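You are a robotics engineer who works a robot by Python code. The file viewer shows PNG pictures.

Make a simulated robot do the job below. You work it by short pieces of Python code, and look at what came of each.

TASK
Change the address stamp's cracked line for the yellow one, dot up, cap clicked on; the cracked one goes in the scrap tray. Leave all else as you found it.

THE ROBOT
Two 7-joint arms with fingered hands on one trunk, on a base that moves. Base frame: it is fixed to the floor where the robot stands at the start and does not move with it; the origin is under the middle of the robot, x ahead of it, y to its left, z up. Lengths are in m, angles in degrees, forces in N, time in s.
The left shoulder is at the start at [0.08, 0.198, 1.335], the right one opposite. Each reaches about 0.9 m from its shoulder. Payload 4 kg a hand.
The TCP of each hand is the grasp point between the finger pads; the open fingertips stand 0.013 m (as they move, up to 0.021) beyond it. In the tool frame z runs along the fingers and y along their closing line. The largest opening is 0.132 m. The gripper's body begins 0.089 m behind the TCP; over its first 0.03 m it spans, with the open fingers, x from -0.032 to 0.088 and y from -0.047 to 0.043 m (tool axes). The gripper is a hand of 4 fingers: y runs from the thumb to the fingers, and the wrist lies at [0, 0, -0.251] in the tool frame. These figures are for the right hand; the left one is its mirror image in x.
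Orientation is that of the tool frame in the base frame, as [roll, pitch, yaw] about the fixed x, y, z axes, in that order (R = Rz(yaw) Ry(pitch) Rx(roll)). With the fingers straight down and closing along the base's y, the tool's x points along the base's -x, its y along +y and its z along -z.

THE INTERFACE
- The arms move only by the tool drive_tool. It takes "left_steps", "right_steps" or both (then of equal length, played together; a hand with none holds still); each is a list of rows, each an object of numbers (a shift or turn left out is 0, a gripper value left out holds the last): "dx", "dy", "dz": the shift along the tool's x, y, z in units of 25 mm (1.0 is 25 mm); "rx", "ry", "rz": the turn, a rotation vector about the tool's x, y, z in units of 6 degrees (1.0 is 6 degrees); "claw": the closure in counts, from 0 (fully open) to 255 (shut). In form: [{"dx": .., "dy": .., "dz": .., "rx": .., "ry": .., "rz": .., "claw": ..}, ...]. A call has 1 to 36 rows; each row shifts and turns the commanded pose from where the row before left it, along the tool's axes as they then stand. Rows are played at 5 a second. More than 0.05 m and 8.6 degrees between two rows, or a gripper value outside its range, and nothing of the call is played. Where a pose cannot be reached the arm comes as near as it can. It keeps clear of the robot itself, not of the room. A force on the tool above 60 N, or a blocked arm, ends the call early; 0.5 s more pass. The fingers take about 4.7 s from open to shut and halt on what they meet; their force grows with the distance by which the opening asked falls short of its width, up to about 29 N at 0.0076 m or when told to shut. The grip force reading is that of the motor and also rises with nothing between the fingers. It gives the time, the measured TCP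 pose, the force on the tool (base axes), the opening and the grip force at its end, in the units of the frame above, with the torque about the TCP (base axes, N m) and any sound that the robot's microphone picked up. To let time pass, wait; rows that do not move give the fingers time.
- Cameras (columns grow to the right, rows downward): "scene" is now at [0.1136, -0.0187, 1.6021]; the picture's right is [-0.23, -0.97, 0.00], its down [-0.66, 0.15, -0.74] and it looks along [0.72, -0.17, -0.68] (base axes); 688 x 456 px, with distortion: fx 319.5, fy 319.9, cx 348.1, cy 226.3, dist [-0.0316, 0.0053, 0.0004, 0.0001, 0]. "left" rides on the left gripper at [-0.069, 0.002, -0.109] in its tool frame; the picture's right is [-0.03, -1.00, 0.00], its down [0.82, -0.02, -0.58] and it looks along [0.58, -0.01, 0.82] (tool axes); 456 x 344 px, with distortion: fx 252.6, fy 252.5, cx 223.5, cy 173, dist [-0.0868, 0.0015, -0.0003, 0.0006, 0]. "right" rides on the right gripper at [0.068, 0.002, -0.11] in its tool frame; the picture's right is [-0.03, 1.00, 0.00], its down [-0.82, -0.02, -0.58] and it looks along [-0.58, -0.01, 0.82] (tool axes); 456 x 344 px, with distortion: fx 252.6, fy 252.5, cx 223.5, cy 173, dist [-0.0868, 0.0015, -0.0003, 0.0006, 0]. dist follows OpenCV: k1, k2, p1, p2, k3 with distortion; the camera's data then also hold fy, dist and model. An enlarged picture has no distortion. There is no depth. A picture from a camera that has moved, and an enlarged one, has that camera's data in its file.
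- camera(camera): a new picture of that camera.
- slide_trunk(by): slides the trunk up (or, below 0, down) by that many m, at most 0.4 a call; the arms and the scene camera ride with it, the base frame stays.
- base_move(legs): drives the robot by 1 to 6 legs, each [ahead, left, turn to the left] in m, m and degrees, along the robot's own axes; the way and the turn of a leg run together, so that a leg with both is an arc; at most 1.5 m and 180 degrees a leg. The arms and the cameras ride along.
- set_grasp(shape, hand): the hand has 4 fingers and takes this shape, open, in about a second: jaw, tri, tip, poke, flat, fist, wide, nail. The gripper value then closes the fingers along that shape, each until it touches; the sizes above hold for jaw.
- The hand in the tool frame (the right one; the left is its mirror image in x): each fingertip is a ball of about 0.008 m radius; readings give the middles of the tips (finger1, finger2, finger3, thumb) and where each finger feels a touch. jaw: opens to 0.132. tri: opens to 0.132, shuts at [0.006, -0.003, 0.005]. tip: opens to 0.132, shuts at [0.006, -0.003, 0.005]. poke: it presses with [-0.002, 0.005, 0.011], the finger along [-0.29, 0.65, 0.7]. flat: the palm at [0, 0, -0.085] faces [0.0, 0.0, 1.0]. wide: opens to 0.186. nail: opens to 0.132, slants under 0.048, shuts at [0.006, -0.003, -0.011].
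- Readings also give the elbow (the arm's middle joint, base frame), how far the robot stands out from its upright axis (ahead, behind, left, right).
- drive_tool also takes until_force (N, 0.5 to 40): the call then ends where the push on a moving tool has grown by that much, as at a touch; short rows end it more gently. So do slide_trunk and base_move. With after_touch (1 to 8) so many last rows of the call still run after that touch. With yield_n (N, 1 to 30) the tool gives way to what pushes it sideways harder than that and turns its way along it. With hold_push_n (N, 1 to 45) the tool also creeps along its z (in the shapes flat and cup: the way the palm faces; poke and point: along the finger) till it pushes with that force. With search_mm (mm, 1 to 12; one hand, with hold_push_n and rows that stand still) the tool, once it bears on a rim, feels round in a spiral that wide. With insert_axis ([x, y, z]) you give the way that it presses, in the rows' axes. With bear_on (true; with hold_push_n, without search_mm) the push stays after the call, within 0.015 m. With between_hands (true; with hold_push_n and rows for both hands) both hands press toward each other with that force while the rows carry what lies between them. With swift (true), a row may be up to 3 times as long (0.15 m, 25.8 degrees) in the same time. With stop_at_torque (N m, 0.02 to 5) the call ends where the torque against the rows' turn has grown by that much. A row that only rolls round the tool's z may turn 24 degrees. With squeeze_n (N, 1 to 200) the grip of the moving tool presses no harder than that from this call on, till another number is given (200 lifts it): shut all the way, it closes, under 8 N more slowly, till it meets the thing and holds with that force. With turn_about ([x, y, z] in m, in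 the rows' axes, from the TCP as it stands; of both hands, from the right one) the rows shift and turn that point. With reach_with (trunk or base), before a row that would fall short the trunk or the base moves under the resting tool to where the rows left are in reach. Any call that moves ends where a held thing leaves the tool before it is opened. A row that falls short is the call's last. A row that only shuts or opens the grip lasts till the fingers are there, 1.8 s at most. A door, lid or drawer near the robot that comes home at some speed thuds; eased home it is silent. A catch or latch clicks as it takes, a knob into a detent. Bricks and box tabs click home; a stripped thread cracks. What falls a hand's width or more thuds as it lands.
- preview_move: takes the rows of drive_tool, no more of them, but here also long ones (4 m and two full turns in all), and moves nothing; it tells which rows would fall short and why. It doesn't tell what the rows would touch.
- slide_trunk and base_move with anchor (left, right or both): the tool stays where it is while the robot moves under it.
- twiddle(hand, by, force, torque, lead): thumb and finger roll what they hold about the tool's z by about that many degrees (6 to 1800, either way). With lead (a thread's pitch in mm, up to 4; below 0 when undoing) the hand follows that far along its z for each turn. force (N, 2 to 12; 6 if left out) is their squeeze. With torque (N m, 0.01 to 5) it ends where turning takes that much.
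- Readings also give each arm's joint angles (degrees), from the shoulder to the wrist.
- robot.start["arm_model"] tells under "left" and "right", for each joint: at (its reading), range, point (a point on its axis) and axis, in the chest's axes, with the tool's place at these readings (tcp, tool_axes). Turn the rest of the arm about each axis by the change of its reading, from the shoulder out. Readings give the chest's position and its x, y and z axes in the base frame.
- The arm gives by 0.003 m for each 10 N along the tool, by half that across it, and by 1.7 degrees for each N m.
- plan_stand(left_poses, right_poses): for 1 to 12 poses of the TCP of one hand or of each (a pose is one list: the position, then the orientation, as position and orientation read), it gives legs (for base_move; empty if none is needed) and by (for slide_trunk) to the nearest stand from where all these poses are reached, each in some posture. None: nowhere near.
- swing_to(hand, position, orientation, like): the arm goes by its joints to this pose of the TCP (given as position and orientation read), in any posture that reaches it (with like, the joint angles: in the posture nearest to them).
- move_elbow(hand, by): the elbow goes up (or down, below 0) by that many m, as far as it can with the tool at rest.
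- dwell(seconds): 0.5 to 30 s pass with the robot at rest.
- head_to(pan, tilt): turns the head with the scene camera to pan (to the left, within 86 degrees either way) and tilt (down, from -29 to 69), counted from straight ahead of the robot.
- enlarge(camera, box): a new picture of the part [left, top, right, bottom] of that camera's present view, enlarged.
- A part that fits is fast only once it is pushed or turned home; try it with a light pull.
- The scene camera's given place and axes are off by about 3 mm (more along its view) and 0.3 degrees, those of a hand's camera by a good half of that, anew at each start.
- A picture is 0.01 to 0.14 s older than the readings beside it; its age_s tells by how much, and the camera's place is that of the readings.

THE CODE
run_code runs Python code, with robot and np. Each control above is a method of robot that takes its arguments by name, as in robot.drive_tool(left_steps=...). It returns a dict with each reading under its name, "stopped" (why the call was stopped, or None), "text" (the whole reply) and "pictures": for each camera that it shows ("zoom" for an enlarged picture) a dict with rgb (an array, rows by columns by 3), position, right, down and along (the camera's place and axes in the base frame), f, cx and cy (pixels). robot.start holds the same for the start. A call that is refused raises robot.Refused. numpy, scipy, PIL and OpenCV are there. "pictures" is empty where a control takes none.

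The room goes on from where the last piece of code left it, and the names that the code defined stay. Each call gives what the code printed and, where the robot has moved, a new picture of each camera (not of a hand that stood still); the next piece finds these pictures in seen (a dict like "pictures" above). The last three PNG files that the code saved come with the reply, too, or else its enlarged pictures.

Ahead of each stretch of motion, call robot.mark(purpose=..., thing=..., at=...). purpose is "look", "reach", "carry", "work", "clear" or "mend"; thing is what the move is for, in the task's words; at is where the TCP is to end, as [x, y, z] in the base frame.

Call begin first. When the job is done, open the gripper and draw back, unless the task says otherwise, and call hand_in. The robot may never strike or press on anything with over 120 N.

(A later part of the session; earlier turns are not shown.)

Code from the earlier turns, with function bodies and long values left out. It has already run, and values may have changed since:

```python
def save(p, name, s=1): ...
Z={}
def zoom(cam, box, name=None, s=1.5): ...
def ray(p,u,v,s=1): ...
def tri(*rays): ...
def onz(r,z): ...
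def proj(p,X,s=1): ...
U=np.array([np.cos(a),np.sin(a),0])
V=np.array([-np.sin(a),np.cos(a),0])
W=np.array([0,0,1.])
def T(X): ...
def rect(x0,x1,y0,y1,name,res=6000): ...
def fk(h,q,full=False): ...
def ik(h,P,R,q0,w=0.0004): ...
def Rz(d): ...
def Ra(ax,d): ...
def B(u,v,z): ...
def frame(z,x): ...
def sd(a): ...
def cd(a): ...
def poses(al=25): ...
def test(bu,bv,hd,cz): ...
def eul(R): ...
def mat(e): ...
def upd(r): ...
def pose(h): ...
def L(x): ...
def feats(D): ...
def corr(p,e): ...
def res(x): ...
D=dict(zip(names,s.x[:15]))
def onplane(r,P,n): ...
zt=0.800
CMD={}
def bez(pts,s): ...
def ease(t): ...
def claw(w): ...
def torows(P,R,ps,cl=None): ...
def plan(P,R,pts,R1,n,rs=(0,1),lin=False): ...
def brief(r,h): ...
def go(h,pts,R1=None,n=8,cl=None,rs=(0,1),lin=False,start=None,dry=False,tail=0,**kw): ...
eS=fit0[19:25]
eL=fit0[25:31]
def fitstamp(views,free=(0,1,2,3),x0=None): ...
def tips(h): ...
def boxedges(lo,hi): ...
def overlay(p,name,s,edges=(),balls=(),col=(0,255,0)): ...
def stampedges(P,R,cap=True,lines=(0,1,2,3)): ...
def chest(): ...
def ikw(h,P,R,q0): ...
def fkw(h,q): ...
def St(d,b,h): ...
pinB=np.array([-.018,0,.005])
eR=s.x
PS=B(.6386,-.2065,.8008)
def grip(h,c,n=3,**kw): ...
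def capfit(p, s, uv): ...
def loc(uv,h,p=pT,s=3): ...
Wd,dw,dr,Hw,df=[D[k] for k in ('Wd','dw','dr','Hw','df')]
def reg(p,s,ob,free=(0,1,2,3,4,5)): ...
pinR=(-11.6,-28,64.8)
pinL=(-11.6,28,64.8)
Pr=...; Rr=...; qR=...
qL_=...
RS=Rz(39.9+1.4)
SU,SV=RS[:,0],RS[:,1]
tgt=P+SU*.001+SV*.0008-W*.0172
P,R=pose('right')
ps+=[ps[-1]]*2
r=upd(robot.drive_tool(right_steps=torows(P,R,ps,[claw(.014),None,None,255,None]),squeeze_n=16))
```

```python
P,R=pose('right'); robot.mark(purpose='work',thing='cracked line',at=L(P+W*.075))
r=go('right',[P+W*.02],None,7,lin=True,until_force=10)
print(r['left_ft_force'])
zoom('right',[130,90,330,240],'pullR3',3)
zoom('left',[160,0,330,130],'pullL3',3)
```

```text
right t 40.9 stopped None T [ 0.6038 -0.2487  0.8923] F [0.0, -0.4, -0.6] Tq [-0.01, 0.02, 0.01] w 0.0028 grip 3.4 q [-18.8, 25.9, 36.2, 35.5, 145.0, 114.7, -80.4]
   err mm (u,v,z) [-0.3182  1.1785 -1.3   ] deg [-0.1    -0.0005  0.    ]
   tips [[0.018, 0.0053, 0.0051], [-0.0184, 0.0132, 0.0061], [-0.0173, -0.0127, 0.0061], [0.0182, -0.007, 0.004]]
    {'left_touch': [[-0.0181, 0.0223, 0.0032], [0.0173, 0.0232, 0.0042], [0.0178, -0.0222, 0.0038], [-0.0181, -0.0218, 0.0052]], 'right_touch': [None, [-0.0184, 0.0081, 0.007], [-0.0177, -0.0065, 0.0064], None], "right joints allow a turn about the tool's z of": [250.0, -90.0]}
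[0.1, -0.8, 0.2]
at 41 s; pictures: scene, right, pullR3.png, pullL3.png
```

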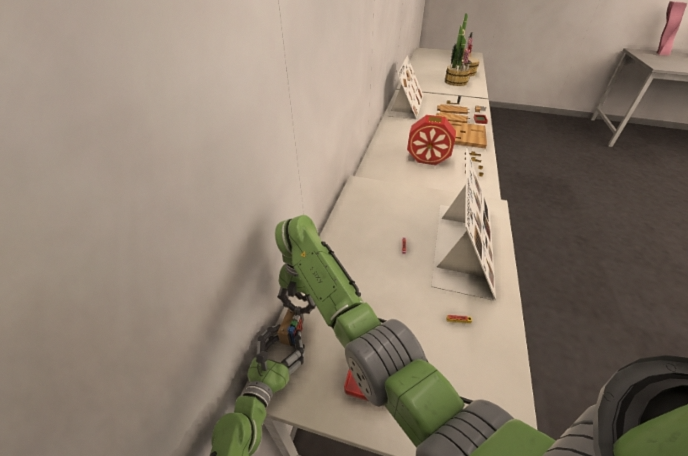

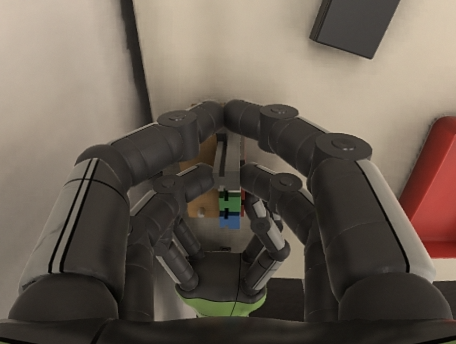

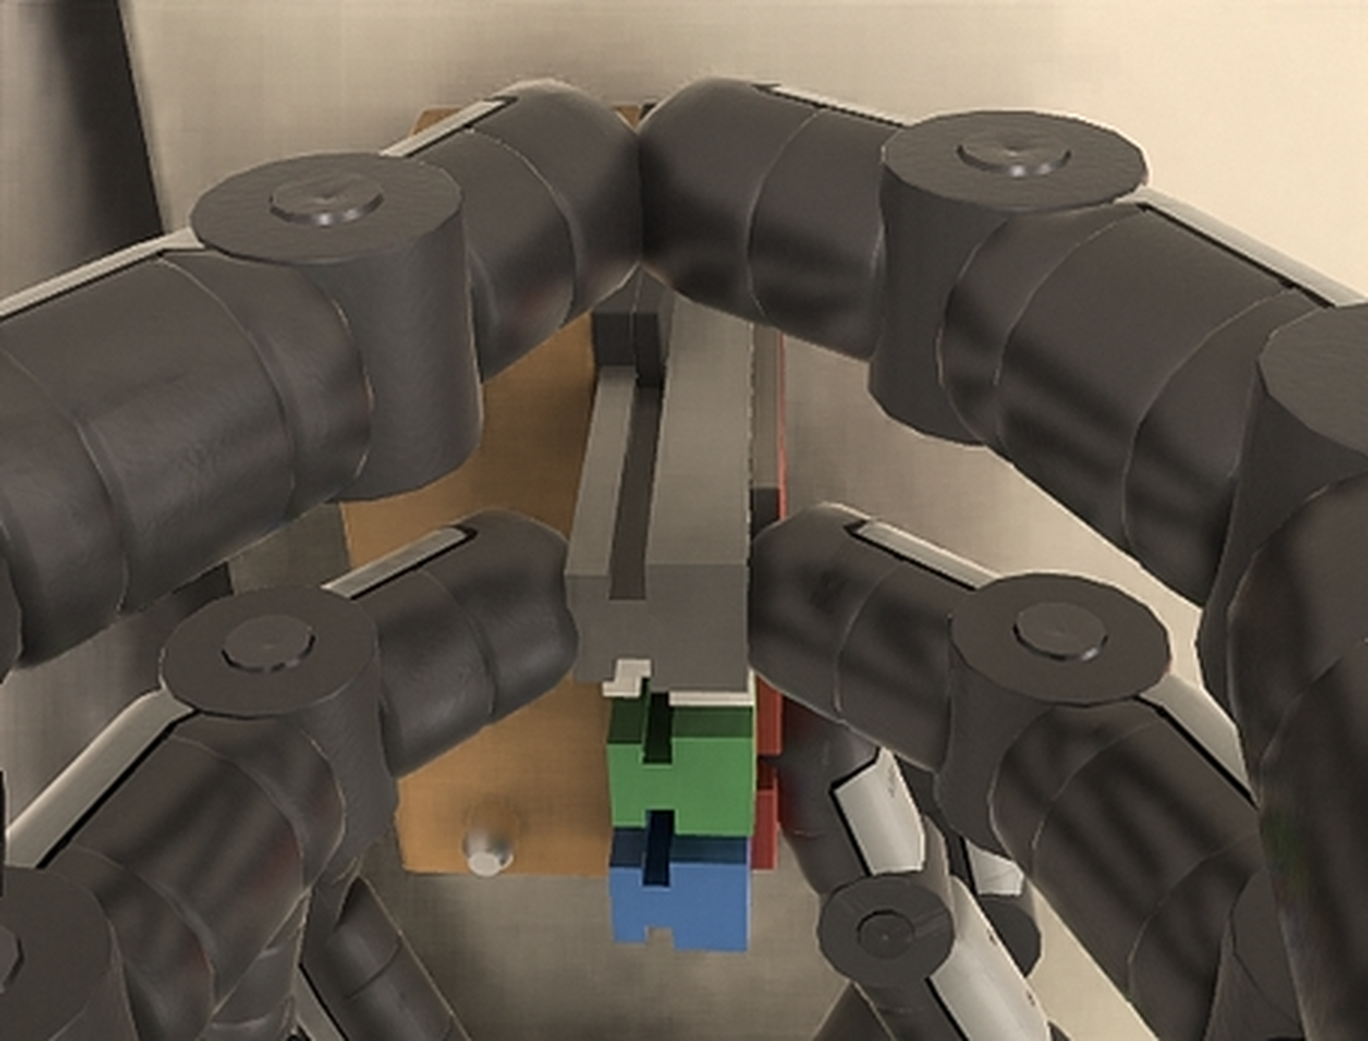

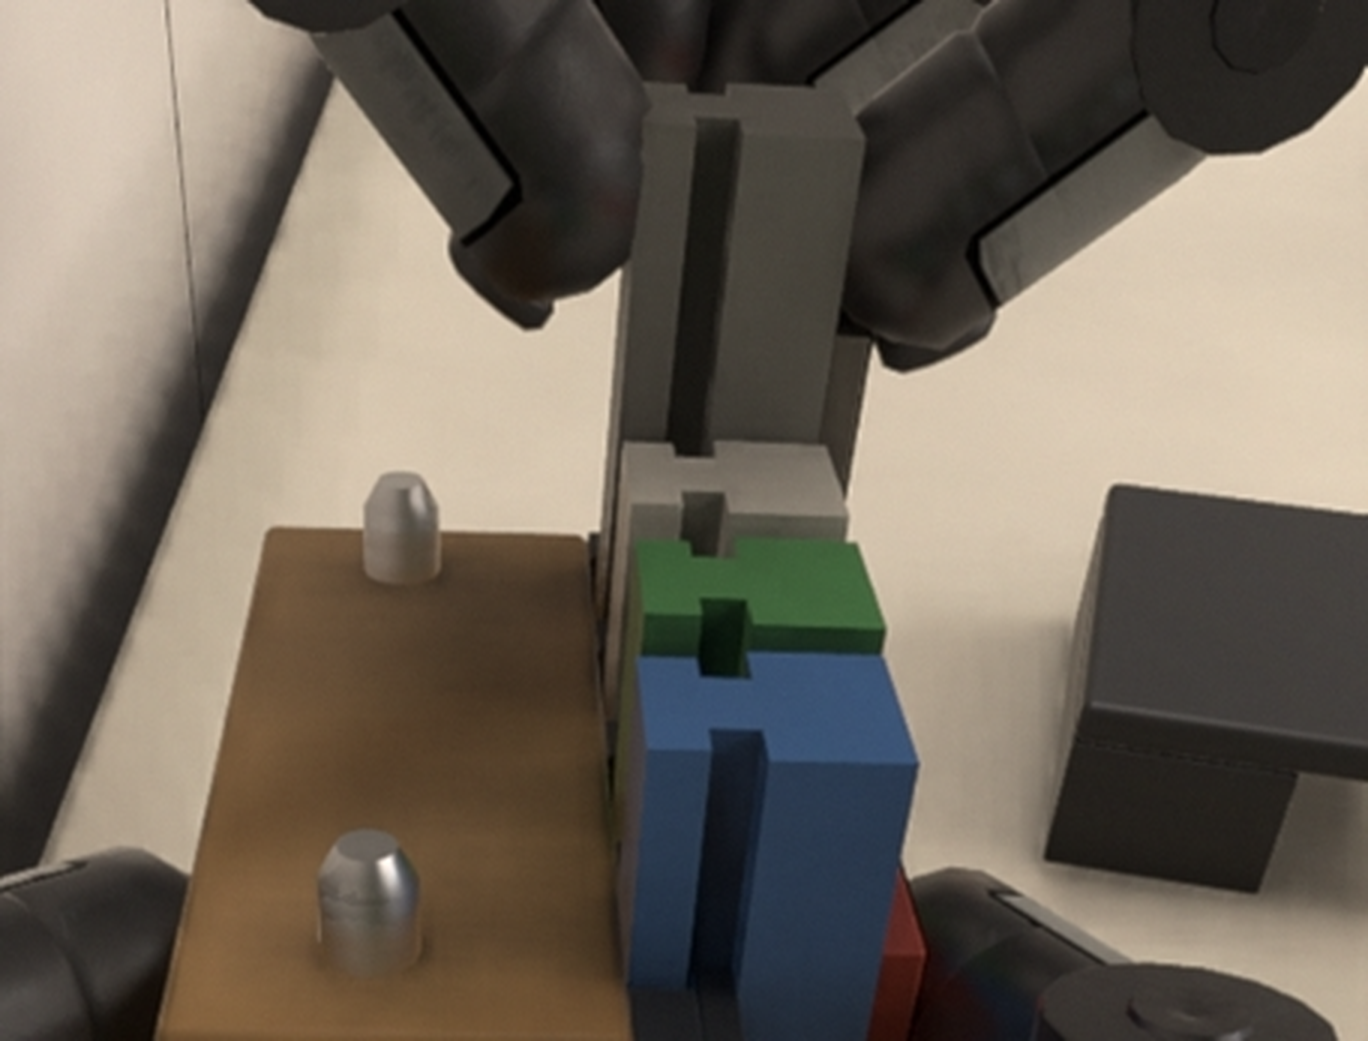

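```python
pS=corr(Z['trayS'],eS); cs=[T(onz(ray(pS,u,v,2),zt+0.026)) for (u,v) in [(303,510),(760,88),(712,785)]]; tc=(cs[1]+cs[2])/2; print(cs,tc)
P,R=pose('right')
r=go('right',[P+W*.04],None,8,lin=True,until_force=10)
if r['stopped'] is None:
    P,R=pose('right')
    Rt=frame(-V*sd(35)-W*cd(35),-V); Pt=B(tc[0],tc[1]+.006,zt+.058)-Rt@pinB
    robot.mark(purpose='carry',thing='cracked line',at=L(Pt))
    pts=[P+W*.02,P+W*.025-U*.05,Pt+W*.11+U*.03,Pt+W*.05,Pt+W*.012]
    ps=go('right',pts,Rt,14,rs=(.25,.95),dry=True)
    for p,r_ in ps: print(1000*RS.T@(p+r_@(pinB+[0,0,.063])-PS))
zoom('left',[160,0,330,130],'pullL4',3)
```

```text
[array([ 0.438 , -0.0945,  0.826 ]), array([ 0.437 , -0.2421,  0.826 ]), array([ 0.33  , -0.0929,  0.826 ])] [ 0.3835 -0.1675  0.826 ]
right t 43.0 stopped None T [ 0.6035 -0.2488  0.9329] F [0.3, 0.2, -0.2] Tq [0.01, 0.01, -0.01] w 0.0033 grip 3.0 q [-18.7, 25.0, 42.2, 35.5, 140.8, 122.3, -84.5]
   err mm (u,v,z) [-0.3459 -0.1019  0.6   ] deg [ 0. -0. -0.]
   tips [[0.0184, 0.0066, 0.0051], [-0.0184, 0.0132, 0.0061], [-0.0173, -0.0127, 0.0061], [0.0182, -0.007, 0.004]]
    {'left_touch': [[-0.018, 0.023, 0.0047], [0.018, 0.0236, 0.0036], [0.0185, -0.0219, 0.0039], [-0.0183, -0.0216, 0.0055]], 'right_touch': [None, [-0.0188, 0.0079, 0.0068], [-0.0187, -0.0072, 0.0061], None], "right joints allow a turn about the tool's z of": [260.0, -90.0]}
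every row is in reach
right fingertips at the last pose, as now bent (base frame): [[0.749, -0.146, 0.891], [0.725, -0.129, 0.87], [0.745, -0.112, 0.87], [0.759, -0.138, 0.892]]
[-30.1006 -24.18    65.6209]
[-31.5811 -24.0283  69.3254]
[-37.3741 -22.972   74.3519]
[-51.0024 -19.7118  79.7681]
[-74.9194 -14.2162  84.2416]
[-108.3618   -5.8773   86.5917]
[-147.1209    4.2207   85.3398]
[-184.922    13.5058   79.2478]
[-215.9351   19.4569   68.2835]
[-237.0504   21.1079   54.1394]
[-248.6295   19.4948   39.7422]
[-253.4491   16.8281   27.9476]
[-254.7452   15.1615   20.3665]
[-254.8308   15.0563   17.5934]
at 43 s; pictures: scene, right, pullL4.png
```

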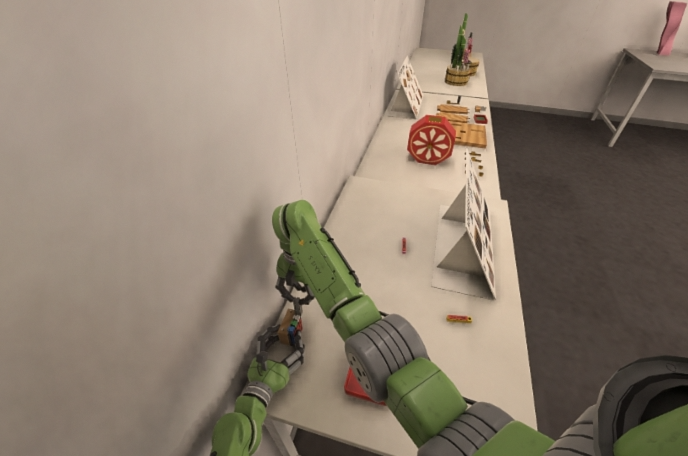

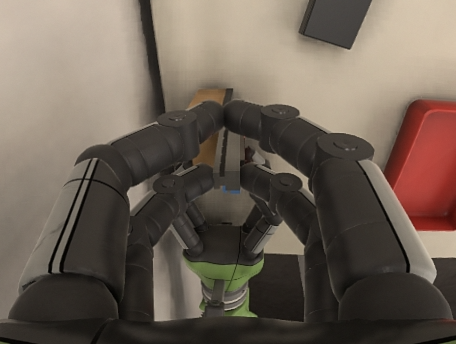

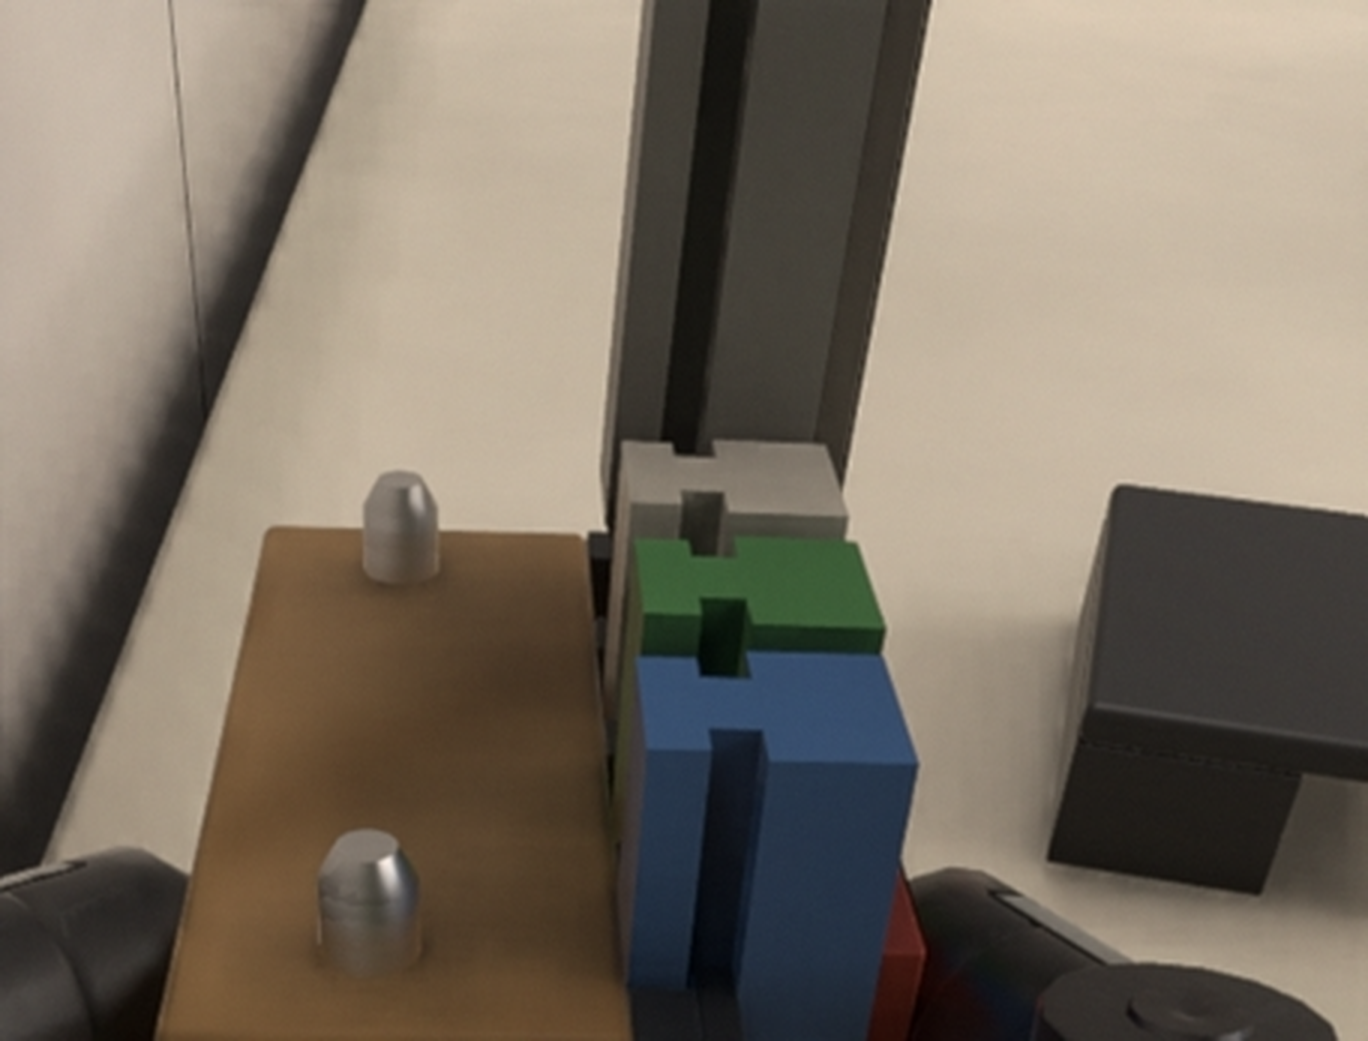

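```python
pts=[P+W*.035,P+W*.03-U*.05-V*.005,Pt+W*.10+U*.03,Pt+W*.05,Pt+W*.004]
r=go('right',pts,Rt,15,rs=(.25,.95))
zoom('right',[80,0,380,230],'trayR1',3)
zoom('scene',[320,310,420,415],'trayS1',2)
zoom('scene',[275,300,315,340],'slotS',2)
```

```text
right t 46.3 stopped None T [ 0.3833 -0.1736  0.8776] F [-0.1, -0.8, -0.6] Tq [0.01, 0.02, 0.01] w 0.0033 grip 2.5 q [-24.1, -43.4, 53.3, 92.1, 123.7, 96.1, -66.9]
   err mm (u,v,z) [-0.1773 -0.1684  1.1799] deg [ 0.3002 -0.2459  0.2714]
   tips [[0.0184, 0.0066, 0.0051], [-0.0184, 0.0132, 0.0061], [-0.0173, -0.0127, 0.0061], [0.0182, -0.007, 0.004]]
    {'left_touch': [[-0.018, 0.0233, 0.0041], [0.0181, 0.0232, 0.0037], [0.018, -0.0224, 0.0029], [-0.0184, -0.0228, 0.0053]], 'right_touch': [None, [-0.0192, 0.0078, 0.0061], [-0.0177, -0.0069, 0.0055], None], "right joints allow a turn about the tool's z of": [240.0, -120.0]}
at 46 s; pictures: scene, right, trayR1.png, trayS1.png, slotS.png
```

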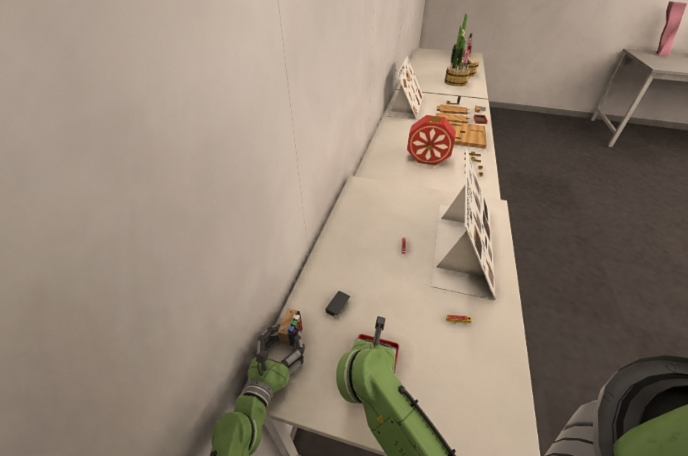

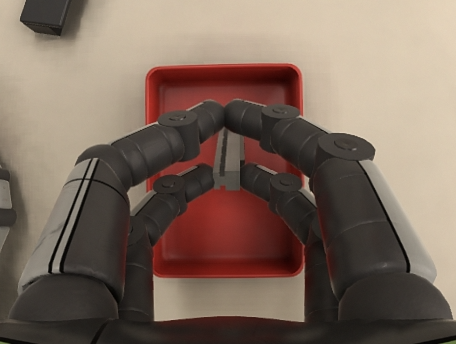

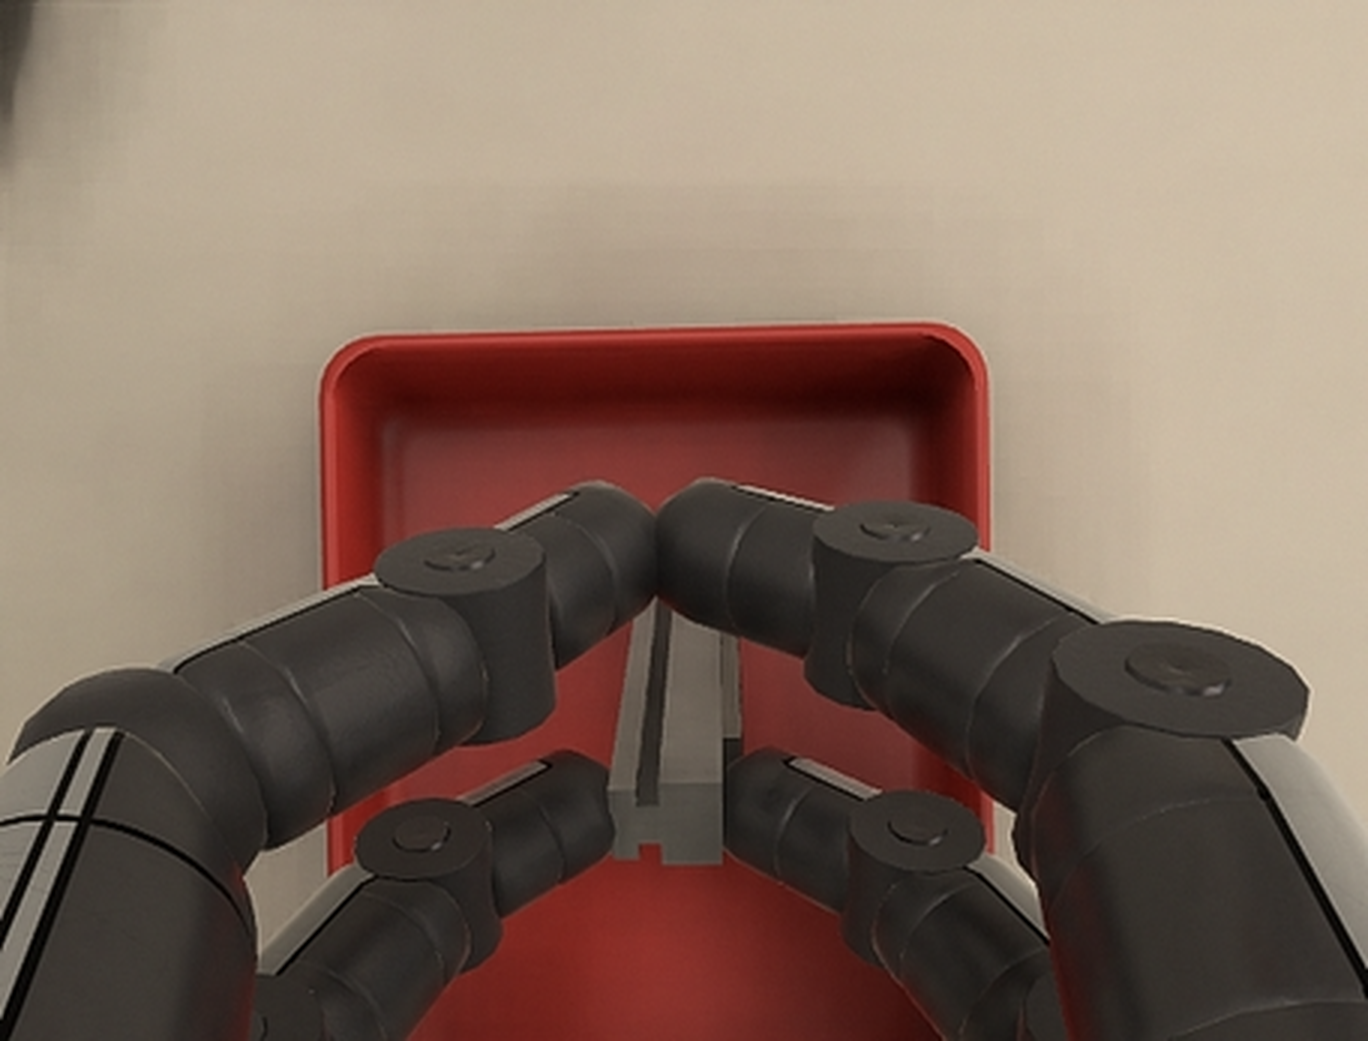

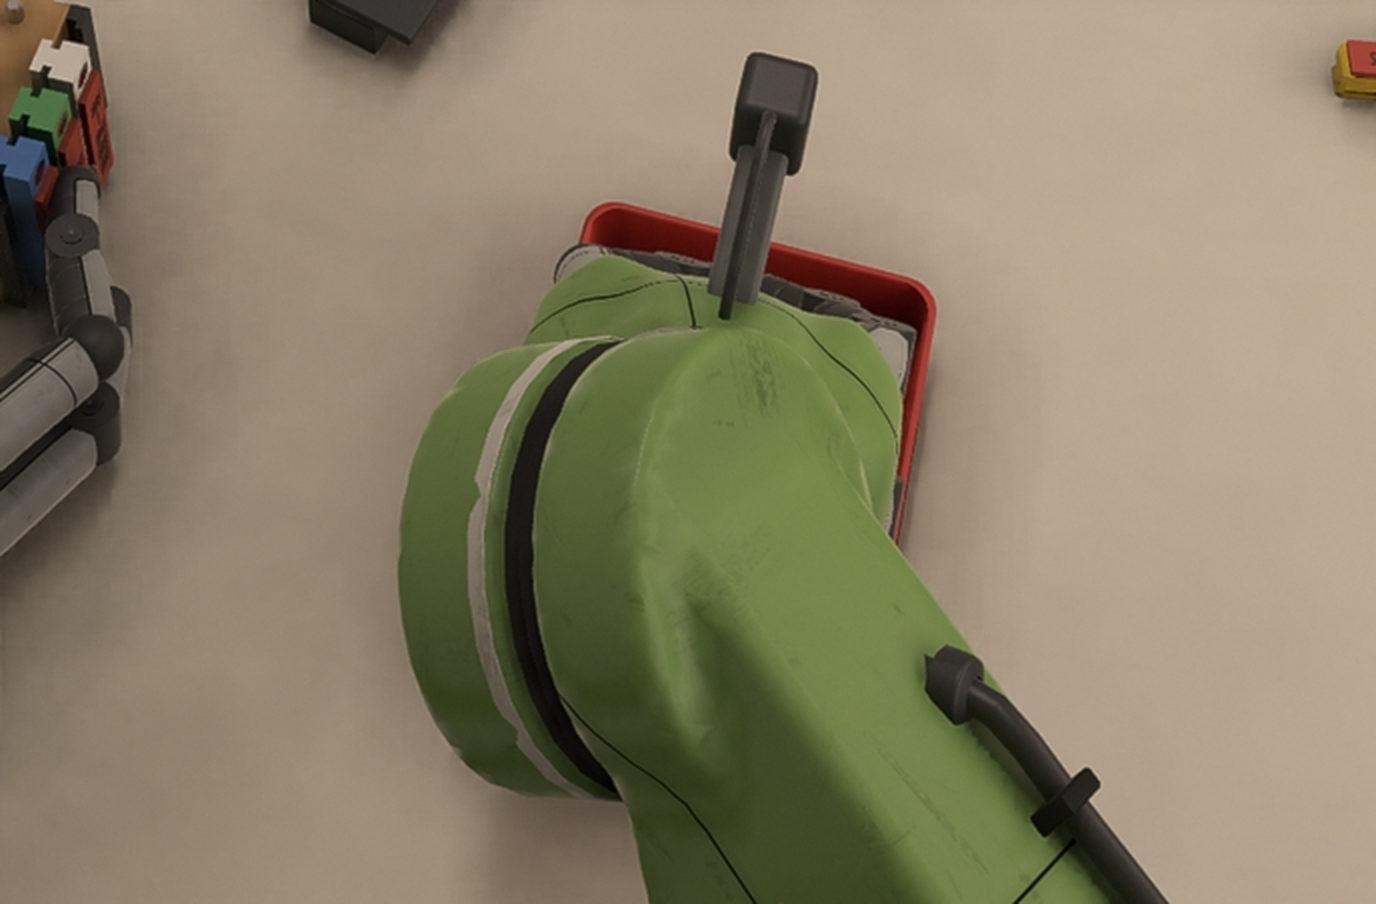

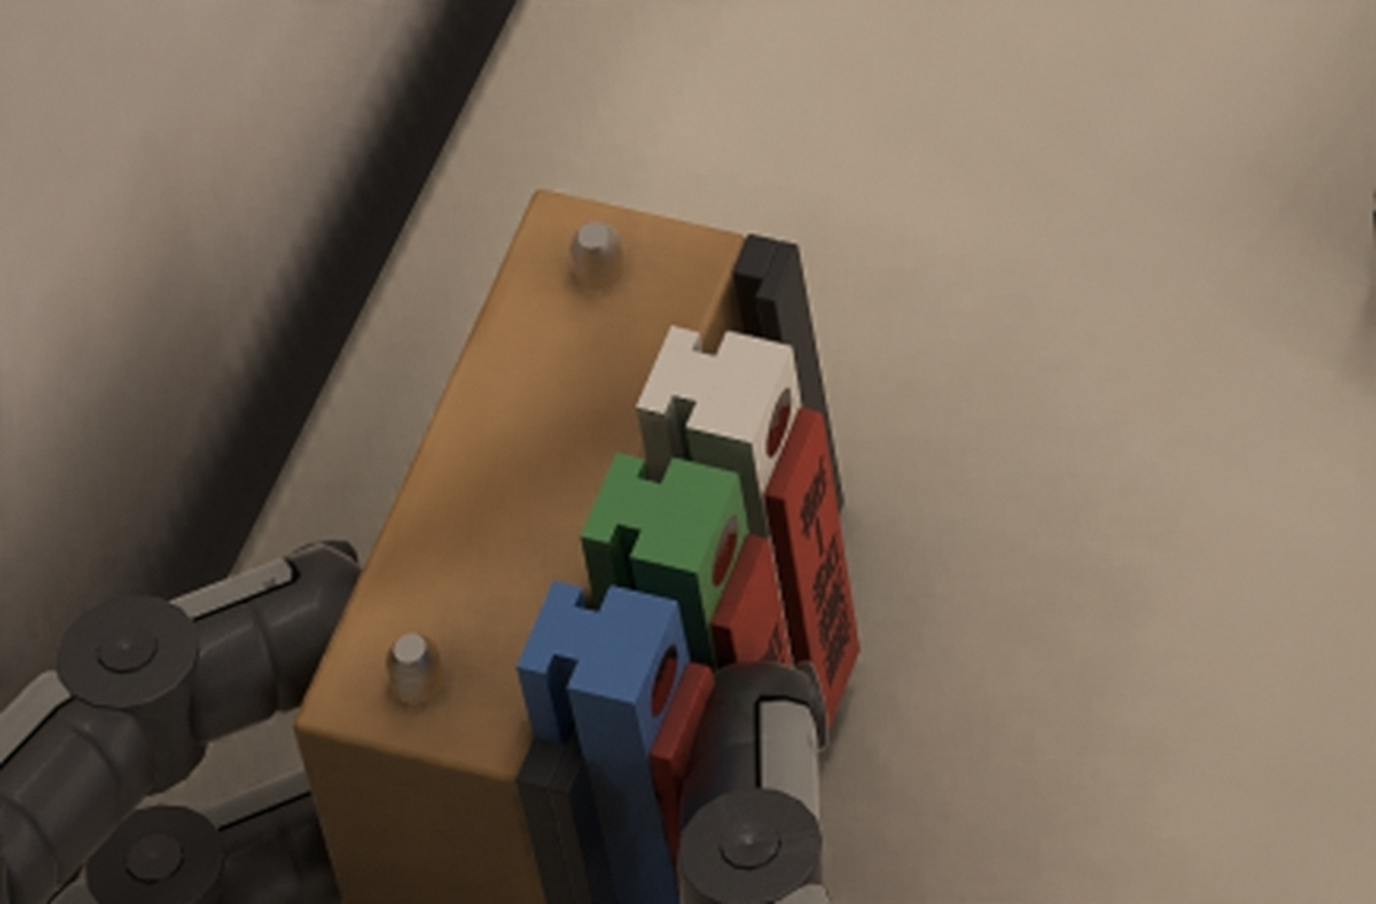

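```python
P,R=pose('right'); tgt=P+V*.024-W*.032
robot.mark(purpose='carry',thing='cracked line',at=L(tgt))
r=go('right',[P-W*.007+V*.003,P+V*.018-W*.017,tgt],None,7,until_force=5)
robot.mark(purpose='clear',thing='cracked line',at=L(pose('right')[0]))
r=grip('right',claw(.028),n=1)
zoom('right',[80,0,380,300],'trayR2',3)
zoom('scene',[438,304,482,333],'yel2',2)
```

```text
right t 48.5 stopped None T [ 0.3832 -0.1481  0.8454] F [0.7, 0.4, -0.1] Tq [-0.02, 0.0, 0.03] w 0.0032 grip 2.9 q [-28.8, -44.2, 49.2, 91.8, 122.9, 93.1, -58.9]
   err mm (u,v,z) [-0.0732  1.4795 -0.2   ] deg [0. 0. 0.]
   tips [[0.0184, 0.0066, 0.0051], [-0.0184, 0.0132, 0.0061], [-0.0173, -0.0127, 0.0061], [0.0182, -0.007, 0.004]]
    {'left_touch': [[-0.0178, 0.0233, 0.004], [0.0183, 0.0226, 0.0037], [0.0181, -0.0219, 0.0035], [-0.0174, -0.0217, 0.0043]], 'right_touch': [None, [-0.0181, 0.0064, 0.0053], [-0.0182, -0.0079, 0.0064], None], "right joints allow a turn about the tool's z of": [240.0, -120.0]}
right t 49.8 stopped None T [ 0.3835 -0.1478  0.845 ] F [0.1, 0.2, -0.1] Tq [-0.02, -0.01, 0.01] w 0.0295 grip 0.0 q [-28.8, -44.2, 49.2, 91.8, 123.0, 93.0, -58.8]
   err mm (u,v,z) [ 0.1833  1.7864 -0.6   ] deg [ 0.1     0.0001 -0.1   ]
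   tips [[0.018, 0.0234, 0.0044], [-0.0182, 0.0221, 0.0051], [-0.0173, -0.0215, 0.0052], [0.0179, -0.0213, 0.0048]]
    {'left_mean force': [-0.13, -0.05, 0.0], 'left_touch': [[-0.0183, 0.0223, 0.0037], [0.0182, 0.0228, 0.004], [0.0177, -0.0224, 0.0045], [-0.0187, -0.0215, 0.0042]], 'right_mean force': [0.08, 0.0, 0.24], "right joints allow a turn about the tool's z of": [240.0, -120.0]}
at 50 s; pictures: scene, right, trayR2.png, yel2.png
```

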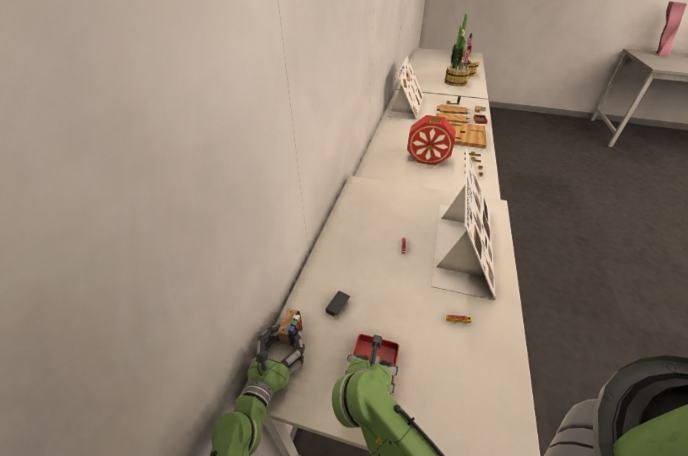

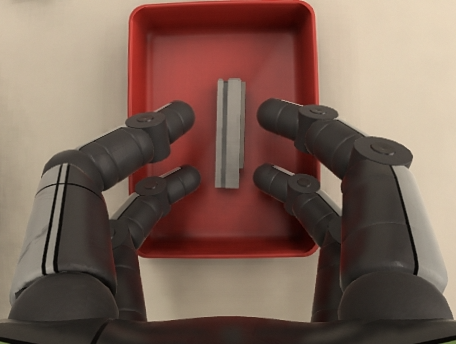

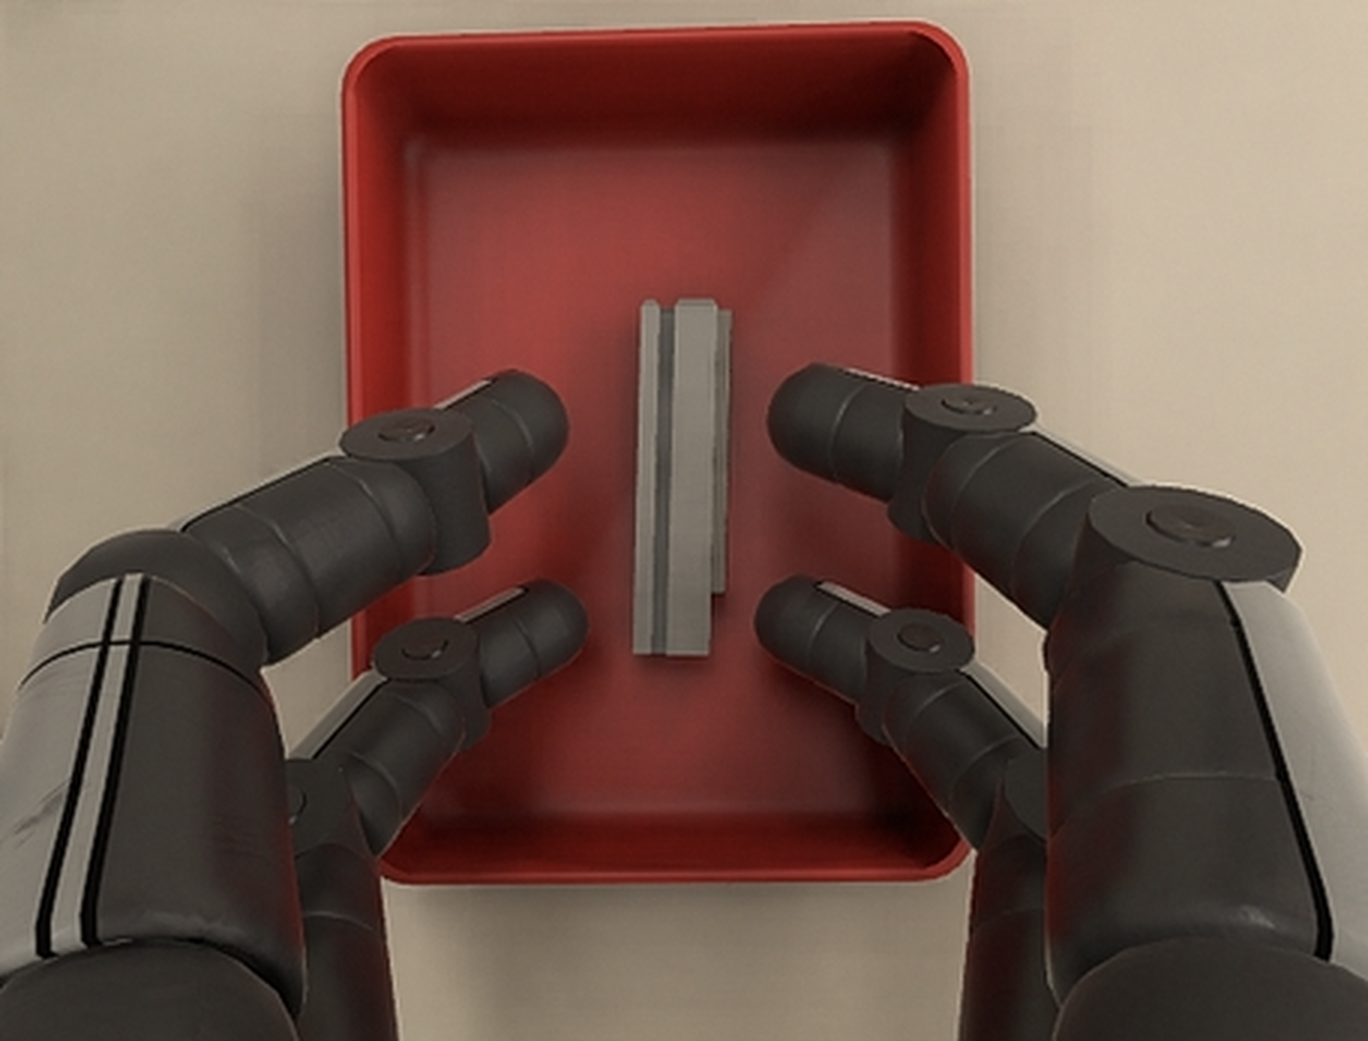

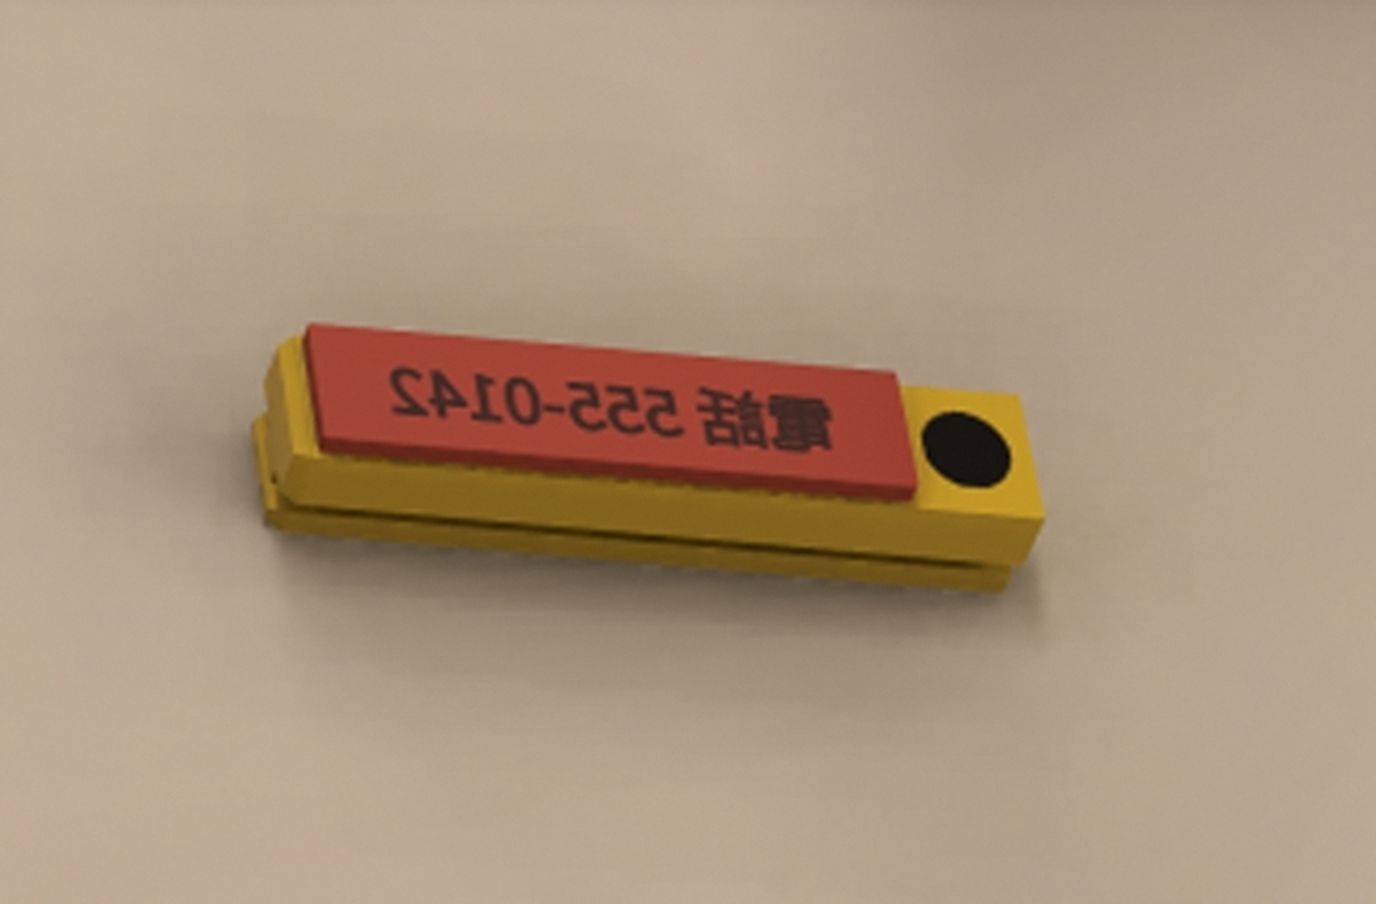

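```python
for k,uv in (('yel2',[(308,323),(895,372),(916,488),(327,437)]),('yel1',[(328,304),(916,353),(938,469),(347,419)]),('yel0',[(416,301),(868,460),(841,535),(384,372)])):
    c=np.array([onz(ray(corr(Z[k],eS),*a,2),zt+.0172) for a in uv]); t_=(c[1]+c[2]-c[0]-c[3]); print(k,T((c[1]+c[2])/2),np.linalg.norm(t_)/2,np.degrees(np.arctan2(t_[1],t_[0])))
    if k=='yel2': tdot=t_/np.linalg.norm(t_); Ytop=(c[1]+c[2])/2+tdot*.0123
Ry=frame(-W,tdot); Yp=Ytop-tdot*.02; Yp[2]=zt+.0112; Py=Yp-Ry@pinB
P,R=pose('right')
pts=[P+W*.06,P+W*.08-U*.04-V*.03,Py+W*.11+V*.02+U*.02,Py+W*.06,Py+W*.025]
ps=go('right',pts,Ry,18,dry=True,rs=(.05,.97))
for p,r_ in ps: print(T(p),T(p-r_[:,2]*.251))
```

```text
yel2 [ 0.1589 -0.3727  0.8172] 0.05351504287259898 -129.8538066125353
yel1 [ 0.1589 -0.3727  0.8172] 0.053468343846600784 -129.75575212747768
yel0 [ 0.1574 -0.3726  0.8172] 0.053523326562537804 -129.65079142441786
every row is in reach
right fingertips at the last pose, as now bent (base frame): [[0.663, -0.434, 0.838], [0.687, -0.407, 0.838], [0.721, -0.436, 0.838], [0.698, -0.463, 0.838]]
[ 0.3835 -0.1478  0.8476] [ 0.3821 -0.0053  1.0543]
[ 0.383  -0.1482  0.8548] [ 0.383  -0.007   1.0623]
[ 0.381  -0.1499  0.8651] [ 0.3842 -0.012   1.0749]
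[ 0.3757 -0.1544  0.8769] [ 0.3834 -0.0221  1.09  ]
[ 0.3651 -0.1638  0.8885] [ 0.378  -0.0391  1.1059]
[ 0.3478 -0.1798  0.8986] [ 0.3658 -0.0646  1.1208]
[ 0.3234 -0.2029  0.9059] [ 0.3458 -0.0991  1.1334]
[ 0.2931 -0.2319  0.9097] [ 0.3186 -0.1411  1.1423]
[ 0.2599 -0.2643  0.9095] [ 0.2868 -0.1873  1.1469]
[ 0.2273 -0.2963  0.9052] [ 0.2537 -0.2335  1.1468]
[ 0.1989 -0.3244  0.8975] [ 0.2231 -0.2755  1.1425]
[ 0.177  -0.3462  0.8872] [ 0.1975 -0.3102  1.1347]
[ 0.1624 -0.3608  0.8757] [ 0.1781 -0.3362  1.125 ]
[ 0.1541 -0.3691  0.8645] [ 0.1648 -0.354   1.1148]
[ 0.1503 -0.3729  0.8547] [ 0.1563 -0.3651  1.1055]
[ 0.149  -0.3742  0.8474] [ 0.1513 -0.3714  1.0983]
[ 0.1488 -0.3745  0.8428] [ 0.149  -0.3742  1.0938]
[ 0.1488 -0.3745  0.8412] [ 0.1488 -0.3745  1.0922]
at 50 s; pictures: scene
```

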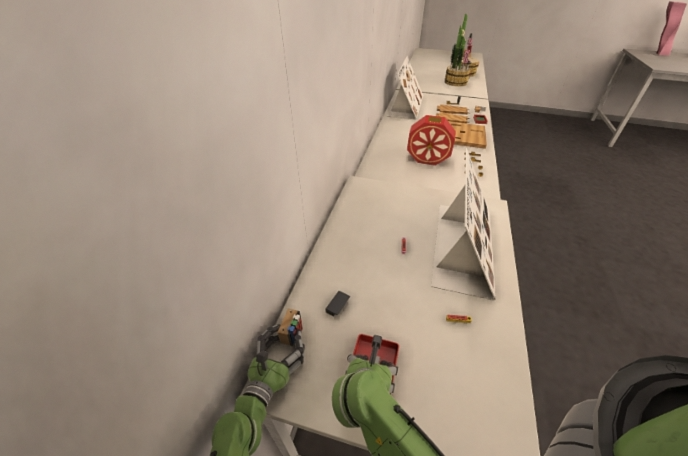

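```python
robot.mark(purpose='reach',thing='yellow line',at=L(Py))
r=go('right',pts,Ry,18,rs=(.05,.97))
print([T(t) for t in tips('right')])
zoom('right',[120,80,340,250],'yelR0',3)
```

```text
right t 54.5 stopped None T [ 0.1466 -0.376   0.8418] F [0.0, 0.3, -0.8] Tq [-0.01, -0.01, 0.01] w 0.0292 grip 0.0 q [32.3, 12.2, 40.5, 43.1, 140.4, 117.6, -53.2]
   err mm (u,v,z) [-2.1144 -1.4959  0.6   ] deg [ 0.0984  0.0177 -0.0462]
   tips [[0.0185, 0.022, 0.0056], [-0.0182, 0.0221, 0.0051], [-0.0173, -0.0215, 0.0052], [0.0179, -0.0213, 0.0048]]
    {'left_touch': [[-0.0175, 0.0231, 0.004], [0.018, 0.0228, 0.0037], [0.0177, -0.0219, 0.0034], [-0.0177, -0.0218, 0.0049]], "right joints allow a turn about the tool's z of": [230.0, -120.0]}
[array([ 0.1245, -0.3576,  0.8362]), array([ 0.1606, -0.351 ,  0.8367]), array([ 0.1675, -0.3941,  0.8366]), array([ 0.1328, -0.4001,  0.837 ])]
at 54 s; pictures: scene, right, yelR0.png
```

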